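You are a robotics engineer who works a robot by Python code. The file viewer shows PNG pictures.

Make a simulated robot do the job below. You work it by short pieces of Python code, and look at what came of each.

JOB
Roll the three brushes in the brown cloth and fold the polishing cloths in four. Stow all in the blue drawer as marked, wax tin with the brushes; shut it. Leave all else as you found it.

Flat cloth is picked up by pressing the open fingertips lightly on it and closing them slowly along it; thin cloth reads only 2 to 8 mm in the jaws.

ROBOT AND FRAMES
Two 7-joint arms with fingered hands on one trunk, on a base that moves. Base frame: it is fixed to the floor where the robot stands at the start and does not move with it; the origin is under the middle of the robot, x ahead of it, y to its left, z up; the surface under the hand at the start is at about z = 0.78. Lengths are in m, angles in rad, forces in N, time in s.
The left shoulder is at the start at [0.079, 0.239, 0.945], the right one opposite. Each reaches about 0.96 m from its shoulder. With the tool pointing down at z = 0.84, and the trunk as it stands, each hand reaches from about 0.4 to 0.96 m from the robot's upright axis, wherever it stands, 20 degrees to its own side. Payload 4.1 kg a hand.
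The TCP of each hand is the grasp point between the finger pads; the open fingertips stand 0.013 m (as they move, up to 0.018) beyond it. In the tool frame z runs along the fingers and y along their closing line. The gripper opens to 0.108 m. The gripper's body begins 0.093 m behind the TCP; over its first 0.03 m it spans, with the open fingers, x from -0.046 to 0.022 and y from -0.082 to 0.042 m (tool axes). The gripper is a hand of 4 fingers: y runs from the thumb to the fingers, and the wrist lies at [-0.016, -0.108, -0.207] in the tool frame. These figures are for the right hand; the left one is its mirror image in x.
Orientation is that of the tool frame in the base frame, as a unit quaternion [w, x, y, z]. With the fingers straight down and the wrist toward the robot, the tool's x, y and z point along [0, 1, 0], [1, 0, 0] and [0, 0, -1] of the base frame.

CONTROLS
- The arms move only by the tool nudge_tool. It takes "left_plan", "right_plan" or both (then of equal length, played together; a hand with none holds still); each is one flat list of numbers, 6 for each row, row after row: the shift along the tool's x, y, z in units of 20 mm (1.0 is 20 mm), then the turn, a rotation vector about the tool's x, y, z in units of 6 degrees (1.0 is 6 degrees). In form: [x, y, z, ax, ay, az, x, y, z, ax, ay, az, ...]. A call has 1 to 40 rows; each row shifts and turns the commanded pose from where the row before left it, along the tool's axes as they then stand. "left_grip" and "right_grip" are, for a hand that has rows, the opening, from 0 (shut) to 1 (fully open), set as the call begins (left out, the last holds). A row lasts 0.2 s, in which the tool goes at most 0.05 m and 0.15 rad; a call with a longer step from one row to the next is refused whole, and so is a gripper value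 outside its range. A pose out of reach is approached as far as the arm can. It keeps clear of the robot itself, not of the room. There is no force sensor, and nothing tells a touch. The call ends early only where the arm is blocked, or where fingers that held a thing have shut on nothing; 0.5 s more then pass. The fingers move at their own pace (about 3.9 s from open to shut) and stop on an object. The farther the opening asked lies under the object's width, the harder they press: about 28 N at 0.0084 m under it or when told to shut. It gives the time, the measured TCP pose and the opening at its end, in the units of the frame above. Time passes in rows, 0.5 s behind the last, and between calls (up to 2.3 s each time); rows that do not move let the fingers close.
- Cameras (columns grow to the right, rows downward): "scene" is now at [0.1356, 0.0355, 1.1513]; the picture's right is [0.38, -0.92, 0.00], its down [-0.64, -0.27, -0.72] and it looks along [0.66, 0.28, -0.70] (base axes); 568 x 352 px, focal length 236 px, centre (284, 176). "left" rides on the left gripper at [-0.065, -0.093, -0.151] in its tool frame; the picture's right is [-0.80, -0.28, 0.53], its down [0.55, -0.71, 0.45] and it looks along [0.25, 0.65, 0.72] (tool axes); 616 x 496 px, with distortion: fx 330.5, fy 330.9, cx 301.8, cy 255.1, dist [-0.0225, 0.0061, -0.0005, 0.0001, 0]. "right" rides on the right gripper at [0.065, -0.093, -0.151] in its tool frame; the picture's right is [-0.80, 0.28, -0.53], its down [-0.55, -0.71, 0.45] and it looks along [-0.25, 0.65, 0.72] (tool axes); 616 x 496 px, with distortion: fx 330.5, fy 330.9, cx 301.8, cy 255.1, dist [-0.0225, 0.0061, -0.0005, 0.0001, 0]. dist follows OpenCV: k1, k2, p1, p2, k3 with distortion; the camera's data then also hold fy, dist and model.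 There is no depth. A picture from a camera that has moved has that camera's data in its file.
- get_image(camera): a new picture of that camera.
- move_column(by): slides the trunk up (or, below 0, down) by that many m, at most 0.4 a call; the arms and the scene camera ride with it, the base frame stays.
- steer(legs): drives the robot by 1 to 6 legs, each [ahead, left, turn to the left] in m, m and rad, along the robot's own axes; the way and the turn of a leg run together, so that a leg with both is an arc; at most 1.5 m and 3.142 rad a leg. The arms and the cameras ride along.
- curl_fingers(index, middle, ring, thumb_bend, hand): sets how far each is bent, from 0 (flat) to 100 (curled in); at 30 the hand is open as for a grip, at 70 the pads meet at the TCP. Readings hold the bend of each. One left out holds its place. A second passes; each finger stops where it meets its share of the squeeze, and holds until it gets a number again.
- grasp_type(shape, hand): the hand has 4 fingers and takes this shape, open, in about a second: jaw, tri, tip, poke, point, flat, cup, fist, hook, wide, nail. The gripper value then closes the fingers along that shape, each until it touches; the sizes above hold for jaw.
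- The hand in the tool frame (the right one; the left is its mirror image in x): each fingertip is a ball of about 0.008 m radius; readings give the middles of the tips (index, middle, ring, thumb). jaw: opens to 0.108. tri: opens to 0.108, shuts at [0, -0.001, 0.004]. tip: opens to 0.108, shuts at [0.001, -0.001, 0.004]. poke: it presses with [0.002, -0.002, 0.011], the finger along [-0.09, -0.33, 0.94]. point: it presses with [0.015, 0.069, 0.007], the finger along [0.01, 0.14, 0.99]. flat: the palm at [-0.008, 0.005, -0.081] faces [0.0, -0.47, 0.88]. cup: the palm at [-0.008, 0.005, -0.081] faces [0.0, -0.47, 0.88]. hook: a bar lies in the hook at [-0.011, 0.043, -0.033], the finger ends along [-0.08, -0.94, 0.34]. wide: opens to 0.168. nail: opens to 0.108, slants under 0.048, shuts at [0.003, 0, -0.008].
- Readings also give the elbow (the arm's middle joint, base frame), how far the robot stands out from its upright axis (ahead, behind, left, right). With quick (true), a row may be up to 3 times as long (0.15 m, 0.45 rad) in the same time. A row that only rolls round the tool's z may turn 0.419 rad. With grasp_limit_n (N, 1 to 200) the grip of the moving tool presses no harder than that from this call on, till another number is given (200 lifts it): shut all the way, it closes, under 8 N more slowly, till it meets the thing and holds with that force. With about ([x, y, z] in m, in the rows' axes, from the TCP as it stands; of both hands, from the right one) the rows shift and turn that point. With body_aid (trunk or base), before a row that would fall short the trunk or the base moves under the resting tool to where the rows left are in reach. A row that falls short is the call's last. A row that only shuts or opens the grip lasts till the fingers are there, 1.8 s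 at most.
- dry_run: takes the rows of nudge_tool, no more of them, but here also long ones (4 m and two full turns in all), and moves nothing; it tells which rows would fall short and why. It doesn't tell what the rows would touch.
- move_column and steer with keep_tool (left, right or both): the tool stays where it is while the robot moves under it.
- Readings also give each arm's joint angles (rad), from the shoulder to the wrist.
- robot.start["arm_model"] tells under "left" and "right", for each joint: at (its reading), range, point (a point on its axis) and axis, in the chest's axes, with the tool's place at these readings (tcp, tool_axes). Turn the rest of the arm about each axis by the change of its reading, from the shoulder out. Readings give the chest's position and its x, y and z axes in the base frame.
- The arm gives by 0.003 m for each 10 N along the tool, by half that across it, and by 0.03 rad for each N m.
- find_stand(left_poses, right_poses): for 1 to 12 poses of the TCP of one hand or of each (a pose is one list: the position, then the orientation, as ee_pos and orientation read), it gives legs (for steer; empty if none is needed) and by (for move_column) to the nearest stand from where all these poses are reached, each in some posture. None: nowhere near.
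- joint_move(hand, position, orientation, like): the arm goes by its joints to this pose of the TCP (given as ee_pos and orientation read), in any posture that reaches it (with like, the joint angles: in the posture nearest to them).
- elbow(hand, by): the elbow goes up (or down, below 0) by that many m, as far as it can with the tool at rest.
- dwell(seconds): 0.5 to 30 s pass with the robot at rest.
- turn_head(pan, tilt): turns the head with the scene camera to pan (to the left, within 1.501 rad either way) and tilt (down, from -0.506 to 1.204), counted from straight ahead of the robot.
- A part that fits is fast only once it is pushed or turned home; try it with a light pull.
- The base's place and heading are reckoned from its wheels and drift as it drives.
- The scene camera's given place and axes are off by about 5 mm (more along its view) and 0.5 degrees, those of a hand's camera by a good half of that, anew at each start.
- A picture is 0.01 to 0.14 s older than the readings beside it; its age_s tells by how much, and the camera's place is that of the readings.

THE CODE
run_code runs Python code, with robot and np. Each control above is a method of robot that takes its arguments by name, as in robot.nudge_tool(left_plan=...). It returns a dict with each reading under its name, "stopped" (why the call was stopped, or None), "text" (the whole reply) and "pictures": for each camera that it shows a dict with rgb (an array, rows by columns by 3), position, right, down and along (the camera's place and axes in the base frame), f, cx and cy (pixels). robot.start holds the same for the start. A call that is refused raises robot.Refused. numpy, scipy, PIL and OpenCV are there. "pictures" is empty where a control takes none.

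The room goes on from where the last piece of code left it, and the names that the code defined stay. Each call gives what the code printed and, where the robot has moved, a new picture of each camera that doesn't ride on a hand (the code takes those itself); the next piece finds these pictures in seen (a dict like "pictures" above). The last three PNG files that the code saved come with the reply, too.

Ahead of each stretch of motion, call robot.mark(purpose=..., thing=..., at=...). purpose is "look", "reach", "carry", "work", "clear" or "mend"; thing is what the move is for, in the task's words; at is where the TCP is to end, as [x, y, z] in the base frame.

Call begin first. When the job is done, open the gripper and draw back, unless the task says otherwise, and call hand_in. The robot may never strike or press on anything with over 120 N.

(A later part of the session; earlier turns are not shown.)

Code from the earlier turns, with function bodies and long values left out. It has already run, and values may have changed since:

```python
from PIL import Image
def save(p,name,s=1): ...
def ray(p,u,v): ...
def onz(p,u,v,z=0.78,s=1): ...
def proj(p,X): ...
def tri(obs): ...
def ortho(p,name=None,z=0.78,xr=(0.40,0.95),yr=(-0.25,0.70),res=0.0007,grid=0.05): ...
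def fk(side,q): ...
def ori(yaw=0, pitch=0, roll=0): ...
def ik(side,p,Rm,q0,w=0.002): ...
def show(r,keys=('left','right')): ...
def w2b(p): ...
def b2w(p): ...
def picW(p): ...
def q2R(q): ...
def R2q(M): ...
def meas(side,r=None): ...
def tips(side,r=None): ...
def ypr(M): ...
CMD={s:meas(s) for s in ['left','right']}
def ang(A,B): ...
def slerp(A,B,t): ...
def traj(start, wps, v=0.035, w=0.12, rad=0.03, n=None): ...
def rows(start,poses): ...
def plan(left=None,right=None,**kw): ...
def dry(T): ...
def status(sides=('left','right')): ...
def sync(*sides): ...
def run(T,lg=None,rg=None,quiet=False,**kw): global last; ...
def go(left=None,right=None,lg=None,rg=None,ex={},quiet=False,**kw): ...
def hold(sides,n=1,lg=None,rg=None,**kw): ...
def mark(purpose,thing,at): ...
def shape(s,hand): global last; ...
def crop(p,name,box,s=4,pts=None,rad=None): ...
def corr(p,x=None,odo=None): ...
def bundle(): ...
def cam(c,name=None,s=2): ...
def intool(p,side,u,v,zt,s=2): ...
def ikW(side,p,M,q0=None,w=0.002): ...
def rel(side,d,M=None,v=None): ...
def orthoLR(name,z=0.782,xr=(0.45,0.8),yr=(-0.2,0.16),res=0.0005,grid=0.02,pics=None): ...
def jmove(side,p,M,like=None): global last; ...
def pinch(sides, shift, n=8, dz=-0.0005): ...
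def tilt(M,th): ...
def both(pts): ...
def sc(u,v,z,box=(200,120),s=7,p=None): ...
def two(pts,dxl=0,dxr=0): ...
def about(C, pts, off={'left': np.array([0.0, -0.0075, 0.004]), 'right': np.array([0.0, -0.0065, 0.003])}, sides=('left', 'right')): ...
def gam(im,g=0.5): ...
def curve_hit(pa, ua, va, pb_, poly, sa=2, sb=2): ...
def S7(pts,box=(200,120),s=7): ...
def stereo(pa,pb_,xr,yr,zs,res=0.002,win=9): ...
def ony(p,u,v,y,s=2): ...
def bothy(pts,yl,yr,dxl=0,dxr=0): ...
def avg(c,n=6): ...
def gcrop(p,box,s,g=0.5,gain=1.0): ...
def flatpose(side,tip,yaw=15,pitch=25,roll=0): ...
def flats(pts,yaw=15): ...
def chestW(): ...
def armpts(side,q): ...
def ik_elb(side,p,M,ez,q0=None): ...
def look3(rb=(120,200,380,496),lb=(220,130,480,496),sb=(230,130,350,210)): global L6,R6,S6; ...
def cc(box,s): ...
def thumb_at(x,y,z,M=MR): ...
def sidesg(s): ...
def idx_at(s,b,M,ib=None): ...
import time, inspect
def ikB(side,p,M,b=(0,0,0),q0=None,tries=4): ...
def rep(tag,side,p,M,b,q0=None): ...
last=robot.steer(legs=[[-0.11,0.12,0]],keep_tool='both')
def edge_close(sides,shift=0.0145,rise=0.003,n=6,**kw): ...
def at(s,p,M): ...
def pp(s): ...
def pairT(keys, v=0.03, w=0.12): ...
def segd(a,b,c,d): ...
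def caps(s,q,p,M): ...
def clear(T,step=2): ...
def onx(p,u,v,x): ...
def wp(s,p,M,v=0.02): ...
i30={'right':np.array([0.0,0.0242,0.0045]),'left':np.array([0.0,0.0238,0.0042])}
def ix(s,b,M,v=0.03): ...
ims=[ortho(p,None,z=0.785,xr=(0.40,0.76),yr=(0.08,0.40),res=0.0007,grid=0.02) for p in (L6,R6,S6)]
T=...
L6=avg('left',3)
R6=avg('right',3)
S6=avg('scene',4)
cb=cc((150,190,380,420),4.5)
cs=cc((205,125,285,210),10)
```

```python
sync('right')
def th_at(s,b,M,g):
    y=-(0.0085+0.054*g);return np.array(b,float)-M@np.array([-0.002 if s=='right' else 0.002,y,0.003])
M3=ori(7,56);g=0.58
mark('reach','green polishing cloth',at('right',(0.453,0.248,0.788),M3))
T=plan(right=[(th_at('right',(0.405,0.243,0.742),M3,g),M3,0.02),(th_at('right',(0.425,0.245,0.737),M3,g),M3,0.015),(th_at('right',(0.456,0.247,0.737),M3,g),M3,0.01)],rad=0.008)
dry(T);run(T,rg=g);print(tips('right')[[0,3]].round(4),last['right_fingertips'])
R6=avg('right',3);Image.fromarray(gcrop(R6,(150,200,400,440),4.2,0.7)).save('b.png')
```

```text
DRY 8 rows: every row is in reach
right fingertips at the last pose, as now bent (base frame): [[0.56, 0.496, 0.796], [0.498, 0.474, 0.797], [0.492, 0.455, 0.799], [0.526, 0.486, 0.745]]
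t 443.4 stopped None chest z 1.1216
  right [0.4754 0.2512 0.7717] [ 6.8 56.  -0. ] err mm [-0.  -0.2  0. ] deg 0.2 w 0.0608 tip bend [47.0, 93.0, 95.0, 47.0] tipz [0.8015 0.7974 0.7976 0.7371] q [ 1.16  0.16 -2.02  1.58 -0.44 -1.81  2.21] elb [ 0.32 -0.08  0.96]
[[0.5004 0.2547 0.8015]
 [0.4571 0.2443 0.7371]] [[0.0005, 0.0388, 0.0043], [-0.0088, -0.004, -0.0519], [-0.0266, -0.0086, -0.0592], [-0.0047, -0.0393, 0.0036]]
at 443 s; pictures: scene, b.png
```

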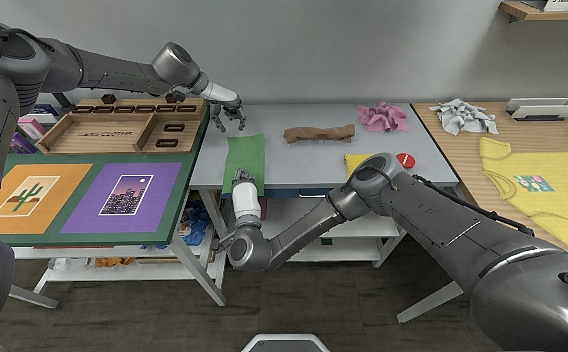

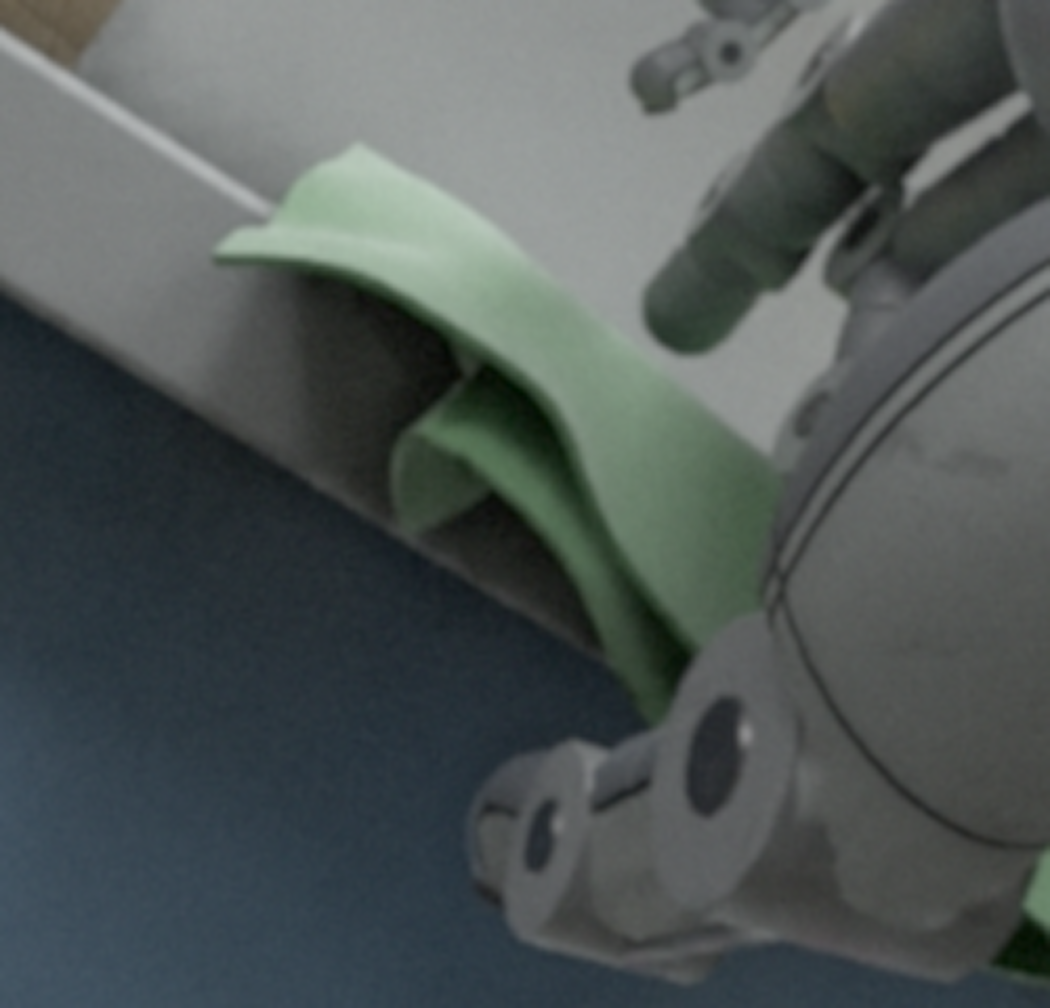

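```python
T=plan(right=[wp('right',(0.4545,0.249,0.788),M3,0.004)],n=11);T['right']+=[T['right'][-1]]*3
run(T,rg=0);print(tips('right')[[0,3]].round(4),last['right_fingertips'])
R6=avg('right',2);a=gcrop(R6,(150,200,400,440),3,0.7)
mark('work','green polishing cloth',(0.505,0.245,0.90))
T=plan(right=[wp('right',(0.460,0.249,0.805),ori(7,54),0.008),wp('right',(0.505,0.245,0.90),ori(3,35),0.025)])
run(T)
R6=avg('right',2);Image.fromarray(np.hstack([a,gcrop(R6,(150,230,400,470),3,0.7)])).save('b.png');L6=cam('left','L.png',1.5)
```

```text
t 446.7 stopped None chest z 1.1222
  right [0.4523 0.2477 0.7925] [ 6.8 56.  -0. ] err mm [-0.4  0.5 -0.5] deg 0.2 w 0.0 tip bend [67.0, 93.0, 95.0, 70.0] tipz [0.795  0.8182 0.8184 0.7819] q [ 0.99  0.2  -1.82  1.65 -0.67 -1.76  1.97] elb [ 0.29 -0.11  0.91]
[[0.4596 0.2507 0.795 ]
 [0.4503 0.2489 0.7819]] [[0.0021, 0.0063, 0.0049], [-0.0088, -0.004, -0.0519], [-0.0266, -0.0086, -0.0592], [0.0014, -0.0098, 0.0044]]
t 448.9 stopped None chest z 1.1217
  right [0.5054 0.2434 0.9052] [ 2.8 34.7 -0.3] err mm [ 0.4 -0.1 -0.2] deg 0.5 w 0.0 tip bend [70.0, 100.0, 100.0, 70.0] tipz [0.9039 0.9563 0.961  0.8966] q [ 1.15  0.27 -1.43  1.89 -0.12 -1.76  1.66] elb [ 0.33 -0.12  0.98]
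at 449 s; pictures: scene, b.png, L.png
```

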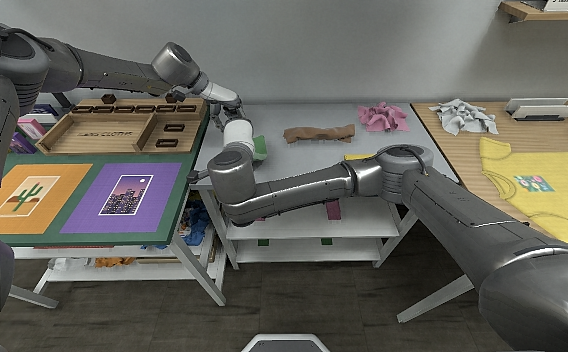

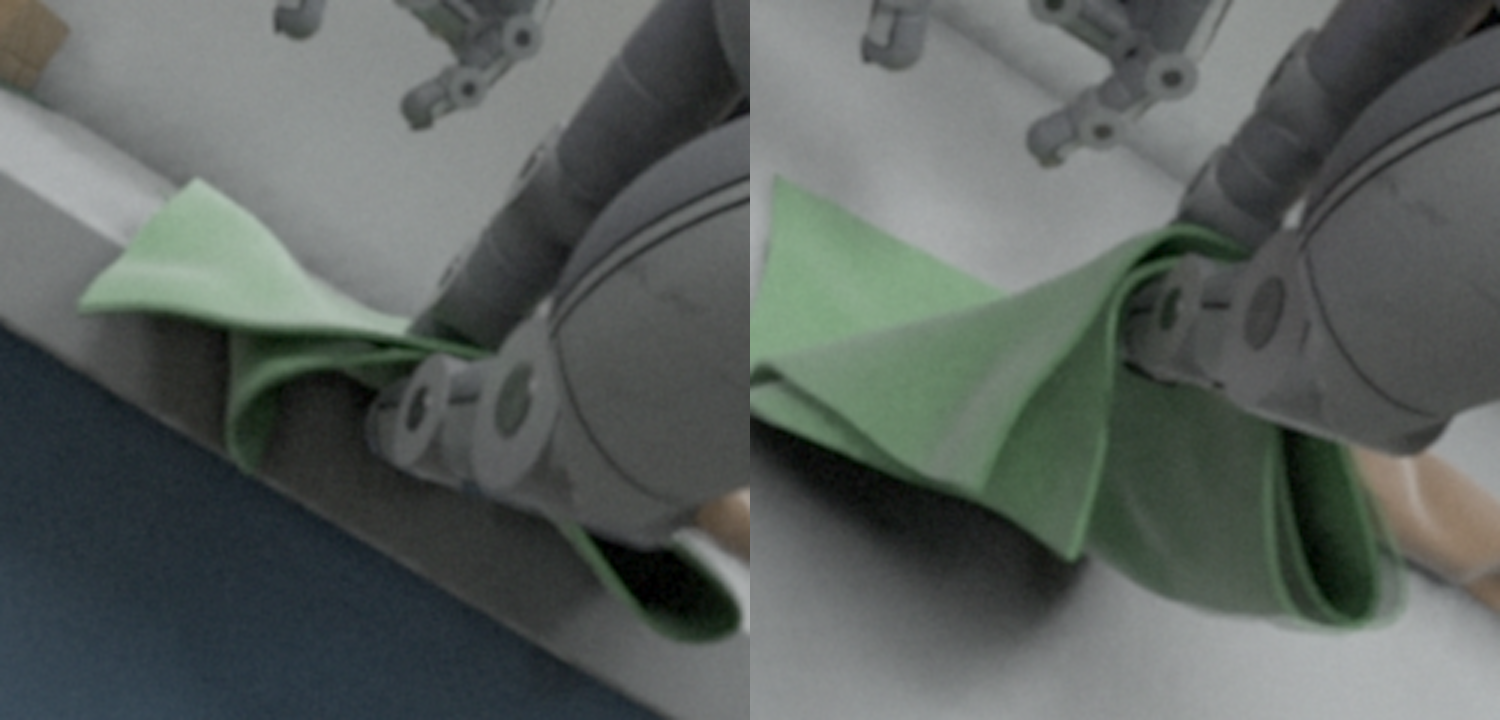

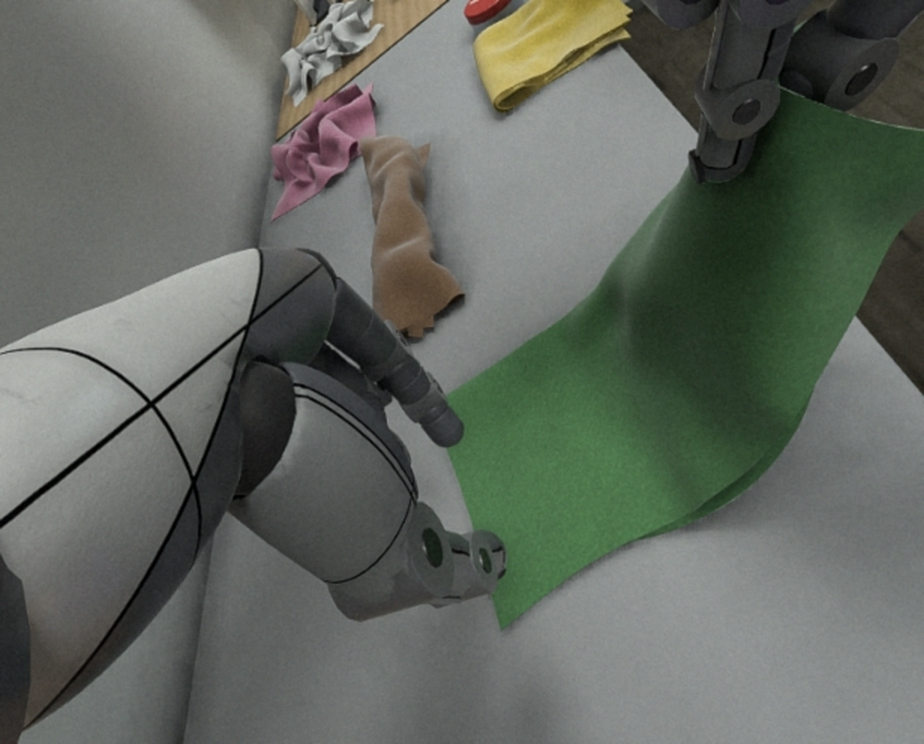

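```python
y0=0.025
mark('work','green polishing cloth',at('right',(0.432,y0,1.04),ori(0,-6)))
T=plan(right=[wp('right',(0.535,0.22,1.0),ori(0,14),0.03),wp('right',(0.52,0.15,1.05),ori(0,0),0.028),wp('right',(0.435,y0,1.045),ori(0,-8),0.022)],rad=0.05)
dry(T);run(T)
time.sleep(1.0)
L6=avg('left',2);R6=avg('right',3);S6=avg('scene',4)
Image.fromarray(gcrop(S6,(270,70,390,210),7,0.7)).save('c.png')
Image.fromarray(gcrop(R6,(110,220,400,496),3.5,0.7)).save('b.png');save(dict(L6,rgb=L6['rgb'].astype(np.uint8)),'L.png',1.5)
```

```text
DRY 14 rows: every row is in reach
right fingertips at the last pose, as now bent (base frame): [[0.525, 0.264, 1.045], [0.529, 0.253, 1.112], [0.529, 0.235, 1.12], [0.511, 0.262, 1.047]]
t 452.8 stopped None chest z 1.1223
  right [0.4375 0.0231 1.0491] [-0.4 -8.1 -0.2] err mm [-1.1 -0.4  0.1] deg 0.5 w 0.0 tip bend [69.0, 100.0, 100.0, 70.0] tipz [1.0433 1.1123 1.1198 1.0473] q [ 1.46  0.96 -0.99  2.31  1.32 -1.74  1.6 ] elb [ 0.3  -0.32  1.19]
at 455 s; pictures: scene, c.png, b.png, L.png
```

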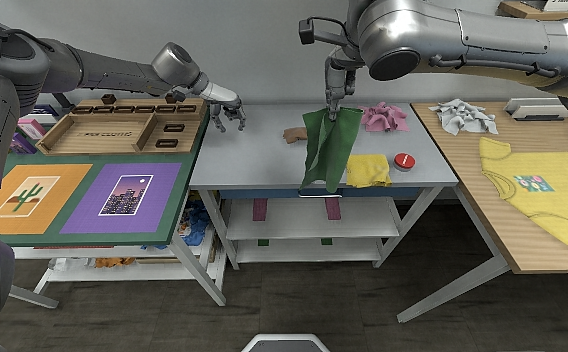

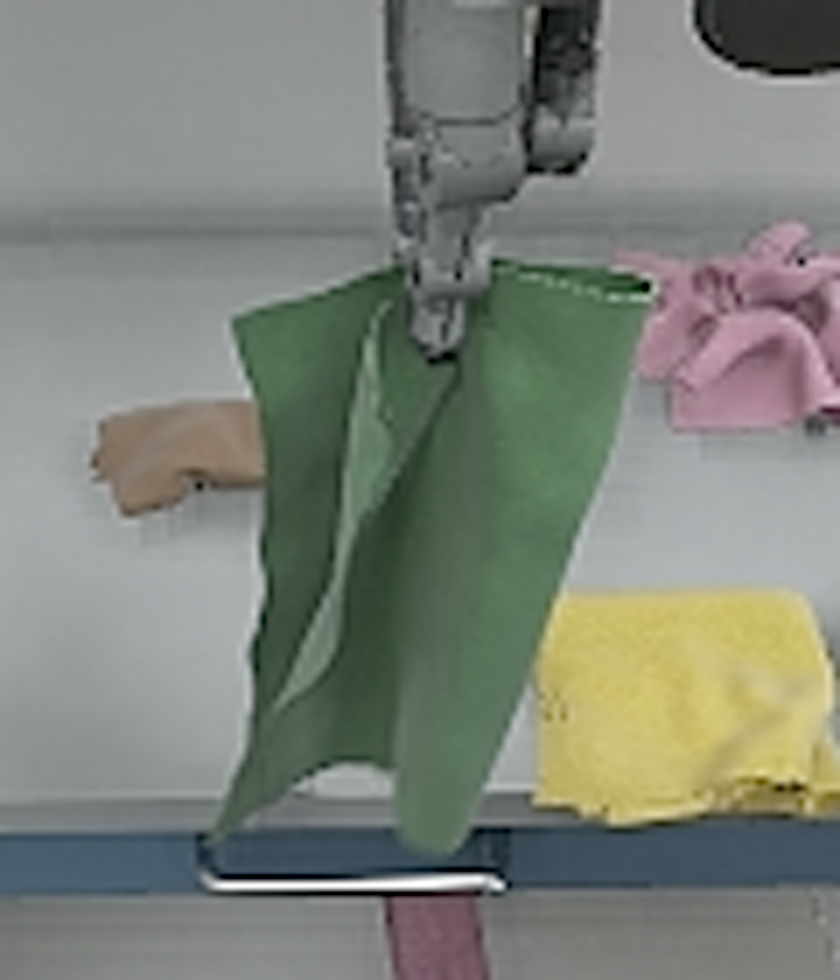

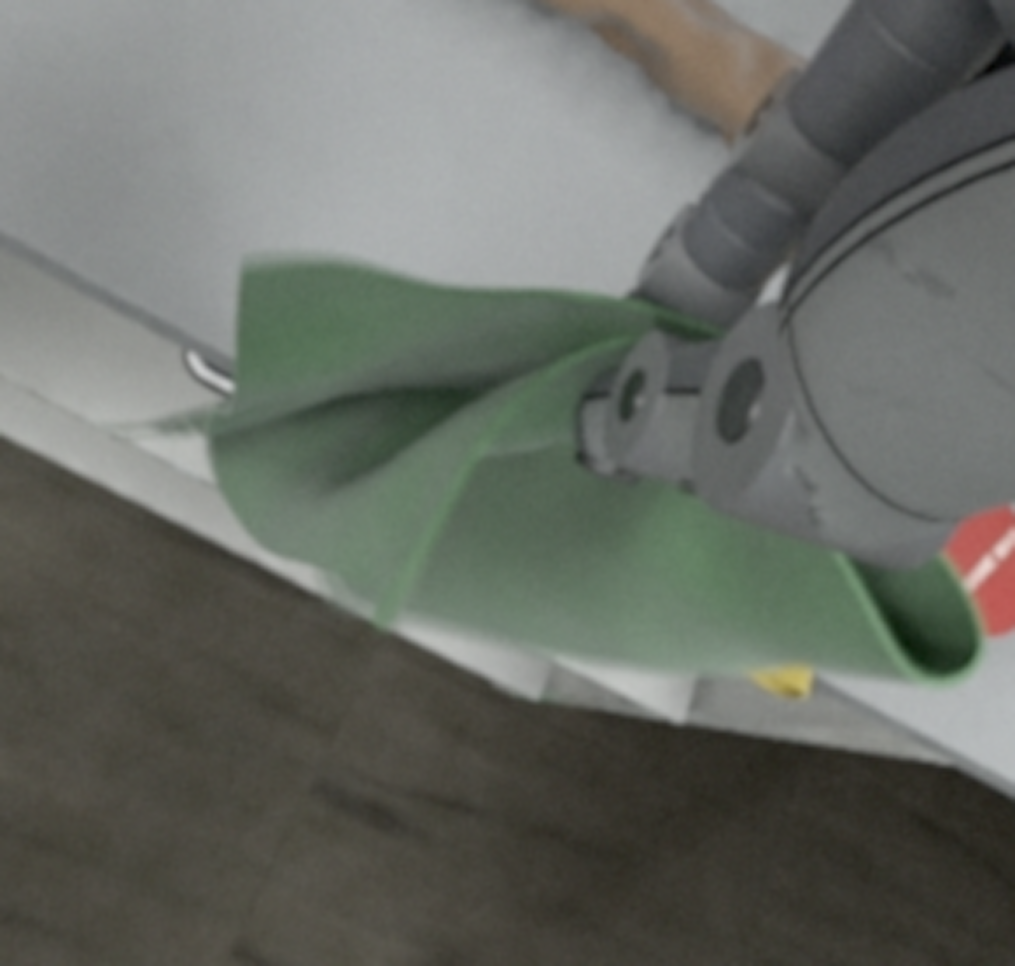

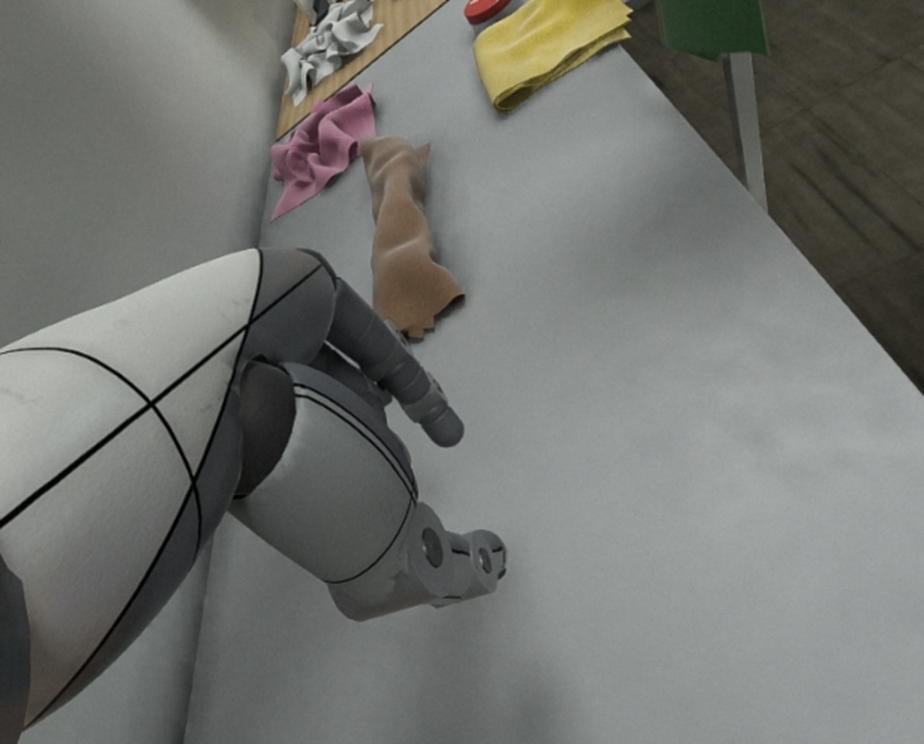

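```python
cs=cc((270,70,390,210),7);cb=cc((110,220,400,496),3.5)
print('U top corner',tri([(S6,*cs(392,435),1),(R6,*cb(385,628),1)]),'T top corner',tri([(S6,*cs(232,320),1),(R6,*cb(243,262),1)]),'tube top',tri([(S6,*cs(655,292),1),(R6,*cb(965,680),1)]))
poly=[(660,10),(665,48),(690,56),(720,60),(740,54),(770,55),(765,10)]
for uv in [(210,845),(350,765),(435,855)]: print(uv,curve_hit(S6,*cs(*uv),L6,poly,1,1.5),onx(S6,*cs(*uv),0.435).round(3))
T=plan(right=[wp('right',(0.428,y0,1.012),ori(0,-6),0.012),wp('right',(0.468,y0,1.003),ori(0,-4),0.014),wp('right',(0.503,y0,0.984),ori(0,0),0.014)],rad=0.015)
dry(T)
```

```text
U top corner (array([0.3864, 0.0427, 1.0384]), [0.0001, 0.0001]) T top corner (array([0.4139, 0.0857, 1.0578]), [0.0009, 0.0009]) tube top (array([ 0.4102, -0.029 ,  1.0678]), [0.0001, 0.0001])
(210, 845) (array([0.4259, 0.0811, 0.8002]), np.float64(0.08)) [0.435 0.08  0.788]
(350, 765) (array([0.4608, 0.0217, 0.8079]), np.float64(0.08)) [0.435 0.028 0.838]
(435, 855) (array([ 0.442 , -0.0163,  0.7704]), np.float64(0.14)) [ 0.435 -0.014  0.78 ]
DRY 9 rows: every row is in reach
right fingertips at the last pose, as now bent (base frame): [[0.592, 0.269, 0.983], [0.587, 0.258, 1.051], [0.587, 0.24, 1.059], [0.578, 0.267, 0.984]]
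at 456 s; pictures: scene
```

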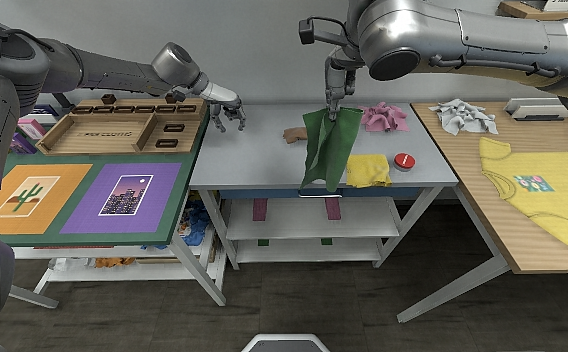

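```python
T=plan(right=[wp('right',(0.424,y0,1.035),ori(0,-8),0.012),wp('right',(0.426,y0,1.010),ori(0,-7),0.012),wp('right',(0.468,y0,1.0),ori(0,-4),0.014),wp('right',(0.503,y0,0.980),ori(0,0),0.014)],rad=0.012)
mark('work','green polishing cloth',T['right'][-1][0]);run(T)
L6=avg('left',2);R6=avg('right',3);S6=avg('scene',4)
Image.fromarray(gcrop(S6,(270,70,390,210),7,0.7)).save('c.png')
Image.fromarray(gcrop(R6,(60,220,400,496),3,0.7)).save('b.png');Image.fromarray(gcrop(L6,(300,0,616,200),3,0.8)).save('a.png')
```

```text
t 458.3 stopped None chest z 1.1223
  right [0.5049 0.0227 0.9847] [-0.4 -0.2 -0.2] err mm [-1.1 -0.8  0.2] deg 0.4 w 0.0 tip bend [69.0, 100.0, 100.0, 70.0] tipz [0.9795 1.0482 1.0555 0.9814] q [ 1.33  0.91 -1.12  2.22  0.95 -1.62  1.53] elb [ 0.3  -0.32  1.13]
at 459 s; pictures: scene, c.png, b.png, a.png
```

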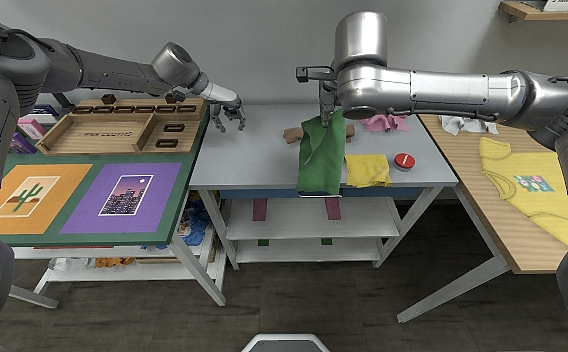

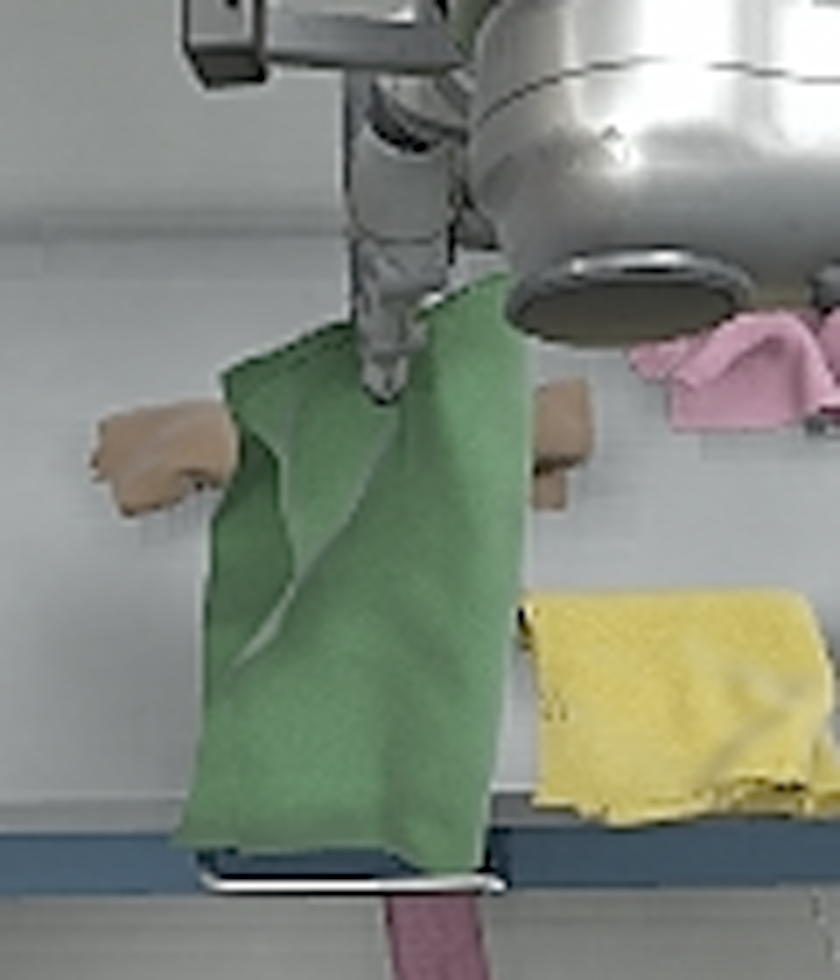

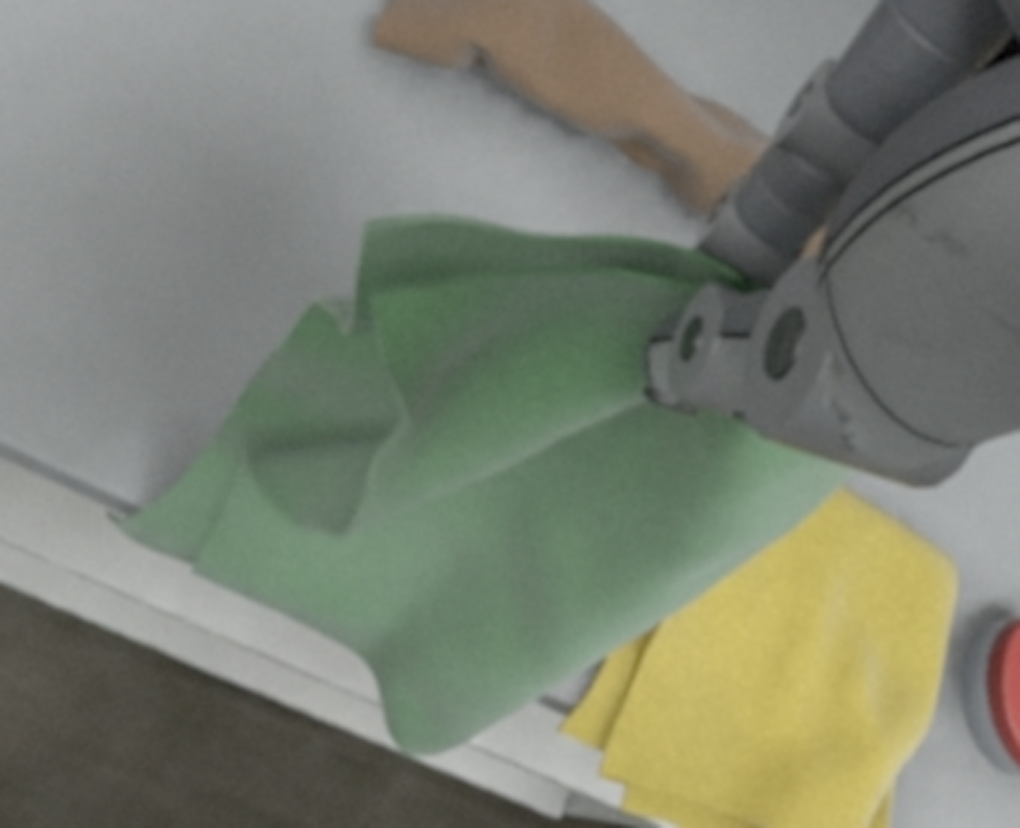

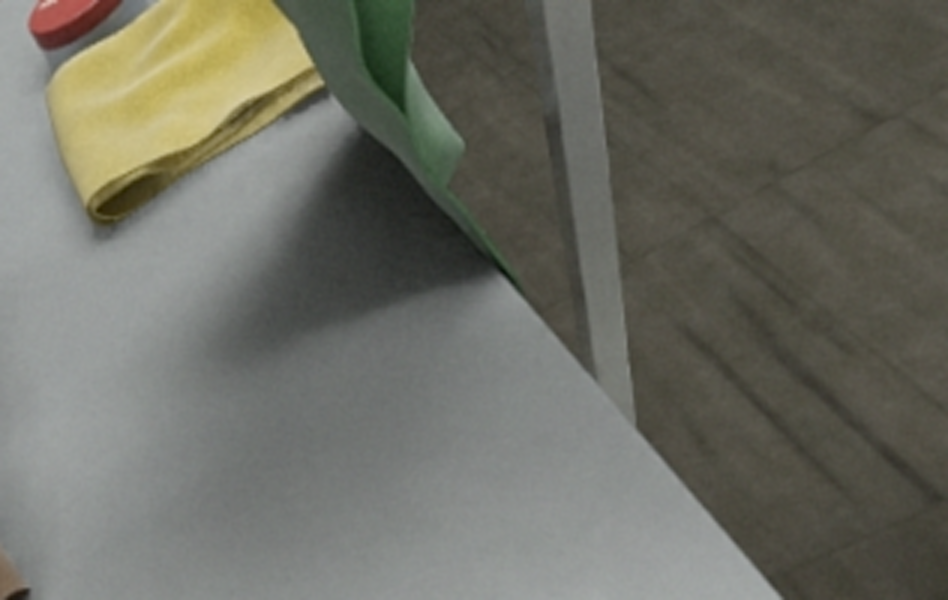

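```python
T=plan(right=[wp('right',(0.56,y0,0.948),ori(0,5),0.016),wp('right',(0.608,y0,0.892),ori(0,10),0.016)],rad=0.03)
mark('work','green polishing cloth',T['right'][-1][0]);run(T)
L6=avg('left',2);R6=avg('right',2);S6=avg('scene',4)
Image.fromarray(gcrop(S6,(270,110,390,210),8,0.7)).save('c.png')
save(dict(R6,rgb=R6['rgb'].astype(np.uint8)),'R.png',1.5);Image.fromarray(gcrop(L6,(300,0,616,200),3,0.8)).save('a.png')
```

```text
t 461.8 stopped None chest z 1.1225
  right [0.6087 0.0226 0.8968] [-0.2  9.8 -0.1] err mm [-1.4 -0.9 -0.2] deg 0.4 w 0.0 tip bend [69.0, 100.0, 100.0, 70.0] tipz [0.8925 0.9591 0.9658 0.8918] q [ 1.19  0.8  -1.26  1.92  0.55 -1.35  1.46] elb [ 0.31 -0.3   1.07]
at 462 s; pictures: scene, c.png, R.png, a.png
```

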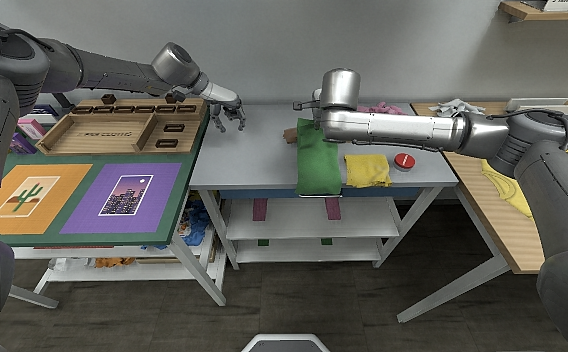

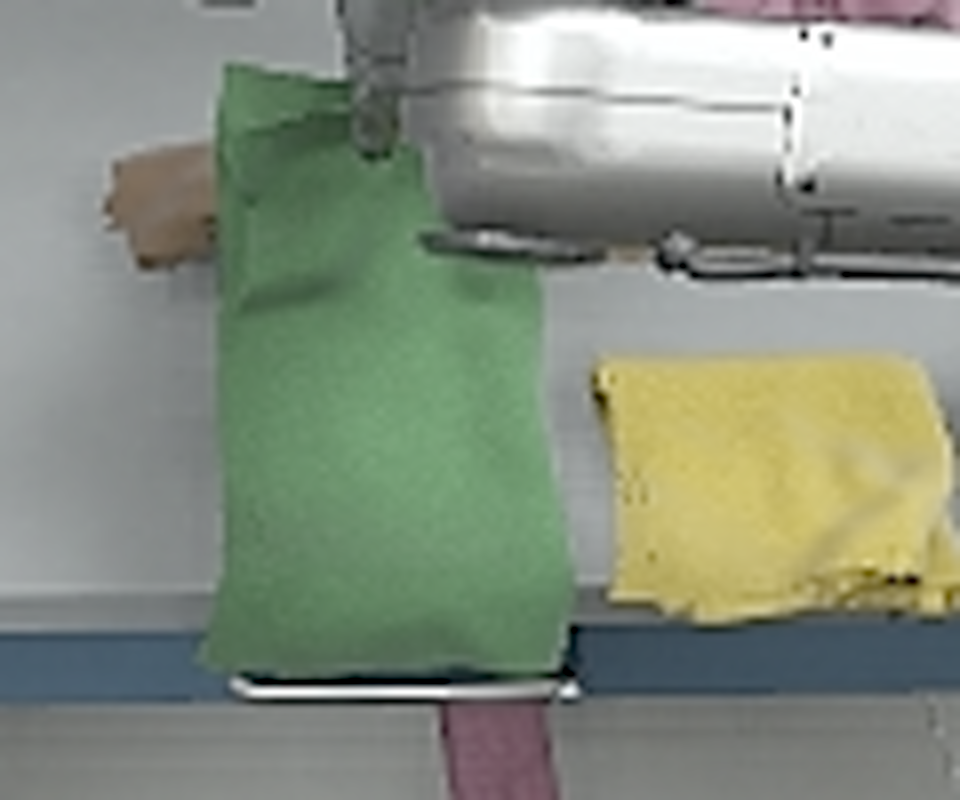

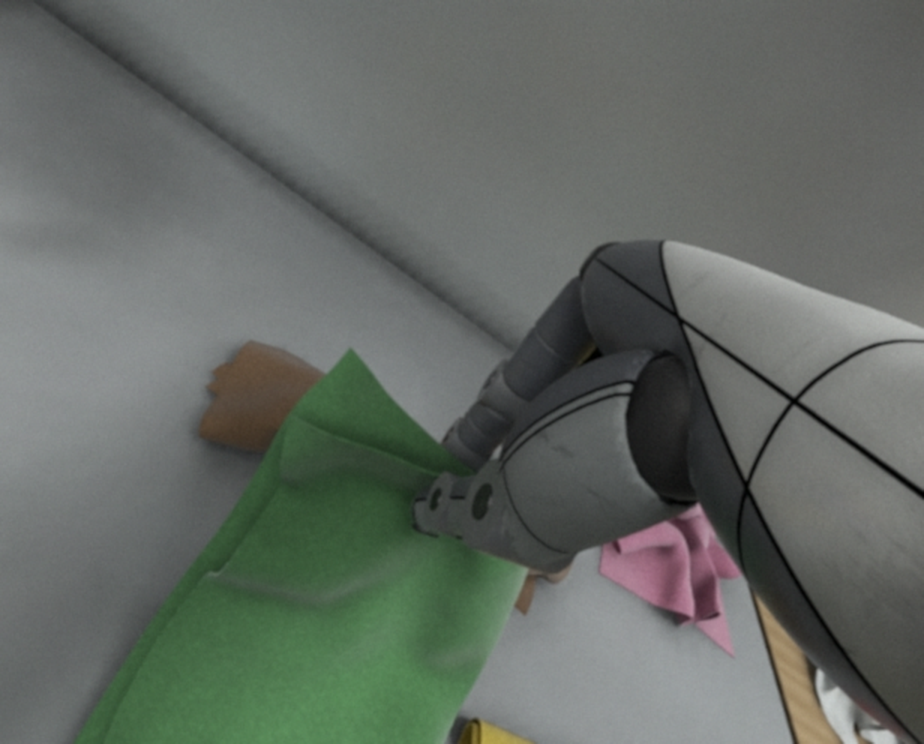

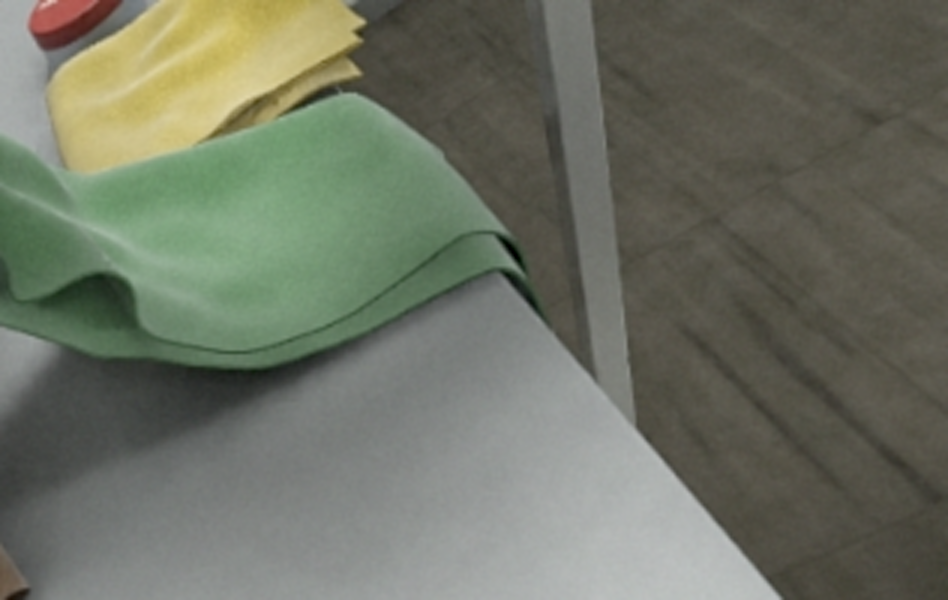

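```python
T=plan(right=[wp('right',(0.621,y0,0.891),ori(0,11),0.004)]);run(T)
L6=avg('left',2);S6=avg('scene',4)
Image.fromarray(gcrop(S6,(270,110,390,210),8,0.7)).save('c.png');Image.fromarray(gcrop(L6,(300,0,616,200),3,0.8)).save('a.png')
```

```text
t 463.7 stopped None chest z 1.1225
  right [0.6223 0.0225 0.8958] [-0.3 10.8 -0.2] err mm [-0.8 -1.  -0.2] deg 0.4 w 0.0 tip bend [69.0, 100.0, 100.0, 70.0] tipz [0.8915 0.9578 0.9645 0.8906] q [ 1.19  0.79 -1.26  1.87  0.53 -1.33  1.45] elb [ 0.31 -0.29  1.07]
at 464 s; pictures: scene, c.png, a.png
```

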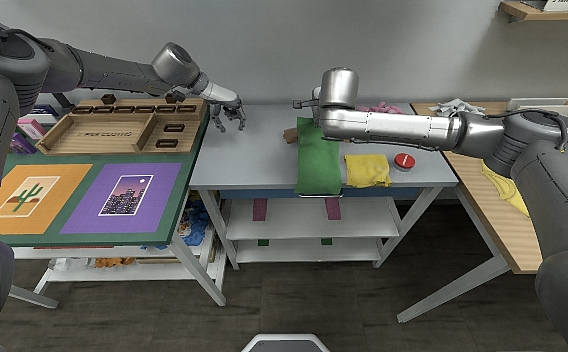

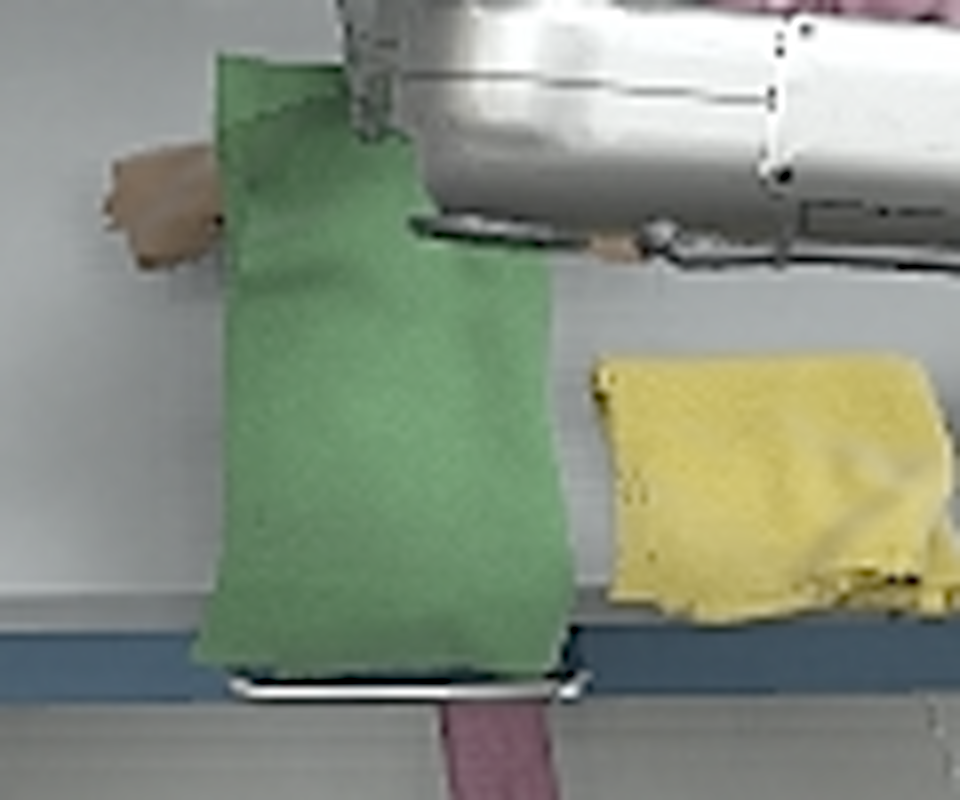

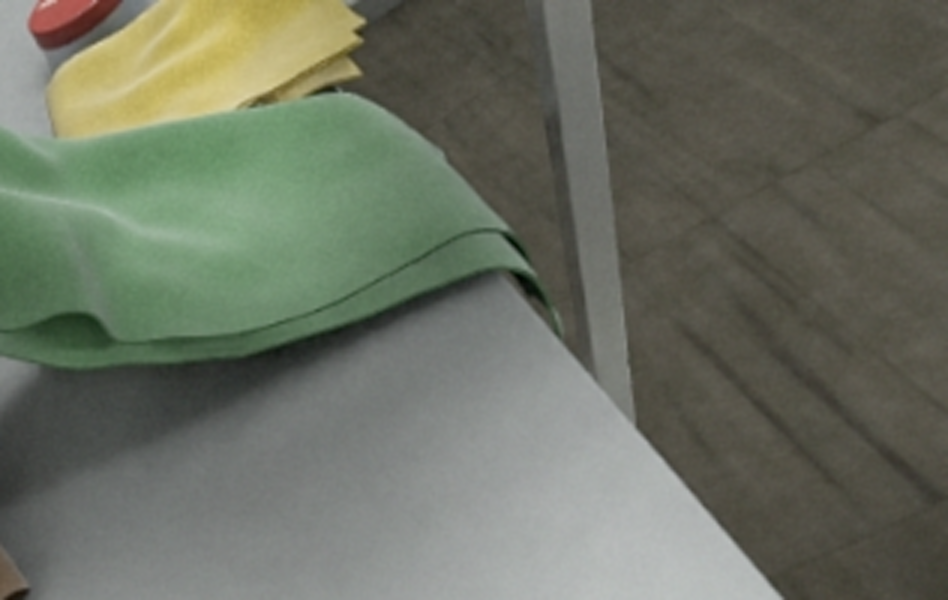

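```python
T=plan(right=[wp('right',(0.648,y0,0.858),ori(0,14),0.008)]);run(T)
L6=avg('left',2);S6=avg('scene',4)
Image.fromarray(gcrop(S6,(270,110,390,210),8,0.7)).save('c.png');Image.fromarray(gcrop(L6,(200,0,616,220),2.6,0.8)).save('a.png')
```

```text
t 465.6 stopped None chest z 1.1221
  right [0.6489 0.0223 0.8624] [-0.3 13.8 -0.2] err mm [-1.  -1.2 -0.7] deg 0.5 w 0.0 tip bend [69.0, 100.0, 100.0, 70.0] tipz [0.8584 0.9236 0.9301 0.8567] q [ 1.15  0.74 -1.3   1.76  0.42 -1.23  1.47] elb [ 0.31 -0.28  1.04]
at 466 s; pictures: scene, c.png, a.png
```

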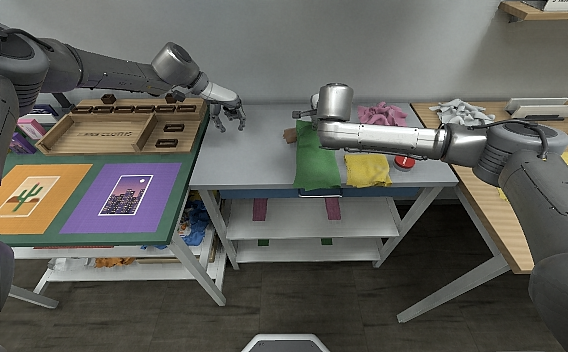

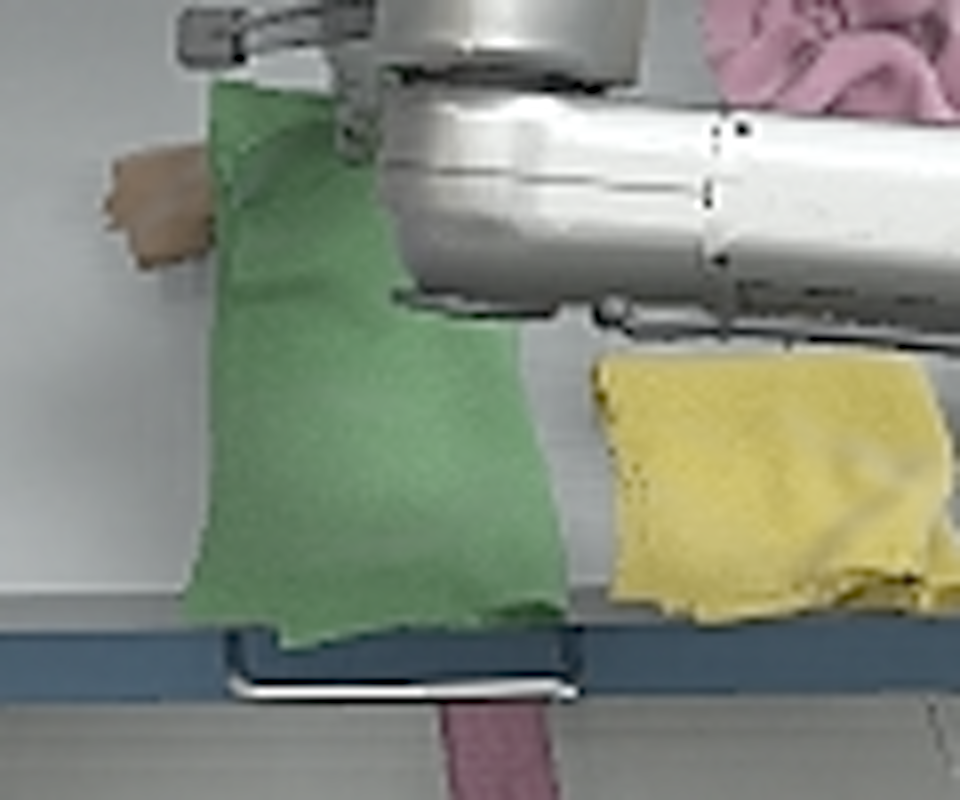

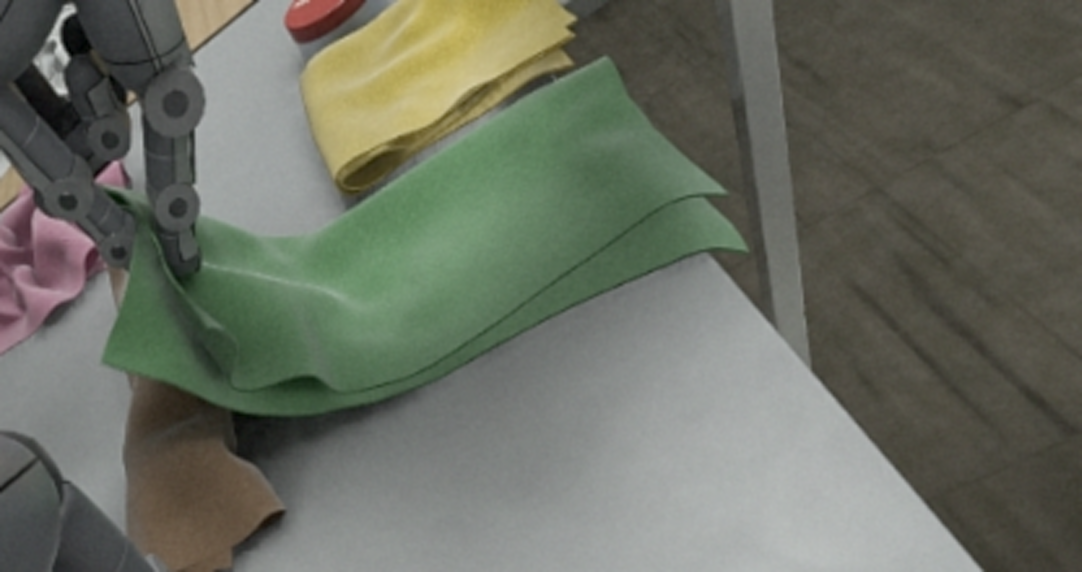

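```python
cs=cc((270,110,390,210),8);ca=cc((200,0,616,220),2.6)
for n,a,b in [('T tail',(185,615),(750,252)),('U tail',(285,645),(728,193)),('tube tail',(568,615),(608,57)),('T top',(212,82),(103,362)),('U top',(228,205),(238,345))]:
    print(n,tri([(S6,*cs(*a),1),(L6,*ca(*b),1)]))
print(pp('right'))
print([onz(S6,*cs(*uv),0.785).round(3) for uv in [(210,450),(528,400),(400,628),(480,622)]])
```

```text
T tail (array([0.4597, 0.1003, 0.7731]), [0.0021, 0.0021])
U tail (array([0.4496, 0.0623, 0.7686]), [0.0007, 0.0007])
tube tail (array([ 0.4519, -0.0419,  0.7828]), [0.0, 0.0])
T top (array([0.6719, 0.0824, 0.8634]), [0.001, 0.001])
U top (array([0.6288, 0.0766, 0.8343]), [0.0015, 0.0015])
[0.648 0.025 0.858]
[array([0.536, 0.087, 0.785]), array([ 0.561, -0.043,  0.785]), array([0.445, 0.021, 0.785]), array([ 0.447, -0.008,  0.785])]
at 466 s; pictures: none, as the robot has not moved
```

```python
sync('left')
Ml=tilt(ori(-85,-6),-35)
T=plan(left=[ix('left',(0.50,0.13,0.84),Ml),ix('left',(0.480,0.048,0.812),Ml,0.02),ix('left',(0.480,0.048,0.7885),Ml,0.007)],rad=0.012)
dry(T);clear(T,4)
```

```text
DRY 14 rows: every row is in reach
left fingertips at the last pose, as now bent (base frame): [[0.561, 0.287, 0.788], [0.532, 0.31, 0.839], [0.54, 0.316, 0.857], [0.551, 0.341, 0.792]]
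0 gap 0.140 hand-cam err 0.0 0.0 elb [0.31 0.56 1.12] [ 0.31 -0.28  1.03]
4 gap 0.042 hand-cam err 0.0 0.0 elb [0.27 0.56 0.98] [ 0.31 -0.28  1.03]
8 gap 0.036 hand-cam err 0.0 0.0 elb [0.24 0.47 0.87] [ 0.31 -0.28  1.03]
12 gap 0.057 hand-cam err 0.0 0.0 elb [0.23 0.44 0.85] [ 0.31 -0.28  1.03]
13 gap 0.061 hand-cam err 0.0 0.0 elb [0.23 0.44 0.84] [ 0.31 -0.28  1.03]
at 466 s; pictures: scene
```

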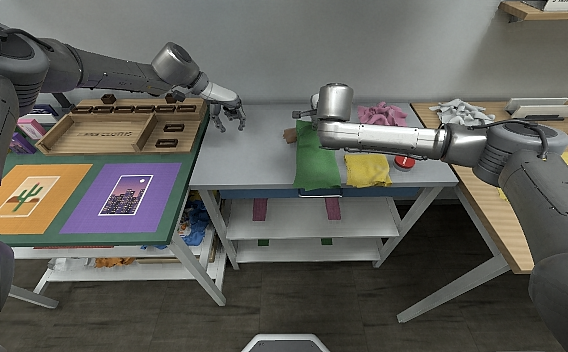

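```python
T=plan(left=[ix('left',(0.49,0.17,0.825),Ml),ix('left',(0.480,0.048,0.812),Ml,0.022)],rad=0.03)
mark('work','green polishing cloth',idx_at('left',(0.48,0.073,0.7885),Ml,i30['left']))
run(T,lg=0.3)
e=b2w(last['left_elbow']);print(e)
assert e[2]>0.93
run(plan(left=[ix('left',(0.480,0.048,0.7885),Ml,0.007)]));print(tips('left')[[0,3]].round(4))
run(plan(left=[ix('left',(0.480,0.074,0.7885),Ml,0.007),ix('left',(0.480,0.074,0.805),Ml,0.008),ix('left',(0.49,0.19,0.85),tilt(ori(-85,-3),-20),0.03)],rad=0.003))
L6=avg('left',3);S6=avg('scene',4)
Image.fromarray(gcrop(S6,(270,110,390,210),8,0.7)).save('c.png');save(dict(L6,rgb=L6['rgb'].astype(np.uint8)),'L.png',1.5)
```

```text
t 469.6 stopped None chest z 1.1211
  left [0.4733 0.0722 0.816 ] [-82.6  -2.2  35.1] err mm [-1.2  1.1 -0.3] deg 0.3 w 0.0304 tip bend [57.0, 93.0, 95.0, 59.0] tipz [0.8112 0.8626 0.8804 0.816 ] q [ 1.84  0.54 -2.29  2.   -0.05 -0.65  1.41] elb [0.35 0.39 1.24]
[0.35381335 0.3941042  1.243     ]
t 470.9 stopped None chest z 1.1226
  left [0.4731 0.0722 0.7933] [-82.5  -2.1  35.1] err mm [-1.4  1.   0.5] deg 0.3 w 0.0307 tip bend [57.0, 93.0, 95.0, 59.0] tipz [0.789  0.8399 0.8577 0.7933] q [ 1.78  0.51 -2.29  1.96 -0.09 -0.67  1.42] elb [0.36 0.39 1.22]
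[[0.4783 0.0483 0.789 ]
 [0.4732 0.0964 0.7933]]
t 473.7 stopped None chest z 1.1208
  left [0.4862 0.2147 0.8538] [-84.6  -1.   20. ] err mm [ 0.   1.2 -0.6] deg 0.4 w 0.0317 tip bend [57.0, 93.0, 95.0, 59.0] tipz [0.8496 0.9046 0.9189 0.8512] q [ 1.83  0.97 -2.31  1.98 -0.12 -0.08  1.33] elb [0.29 0.55 1.27]
at 474 s; pictures: scene, c.png, L.png
```

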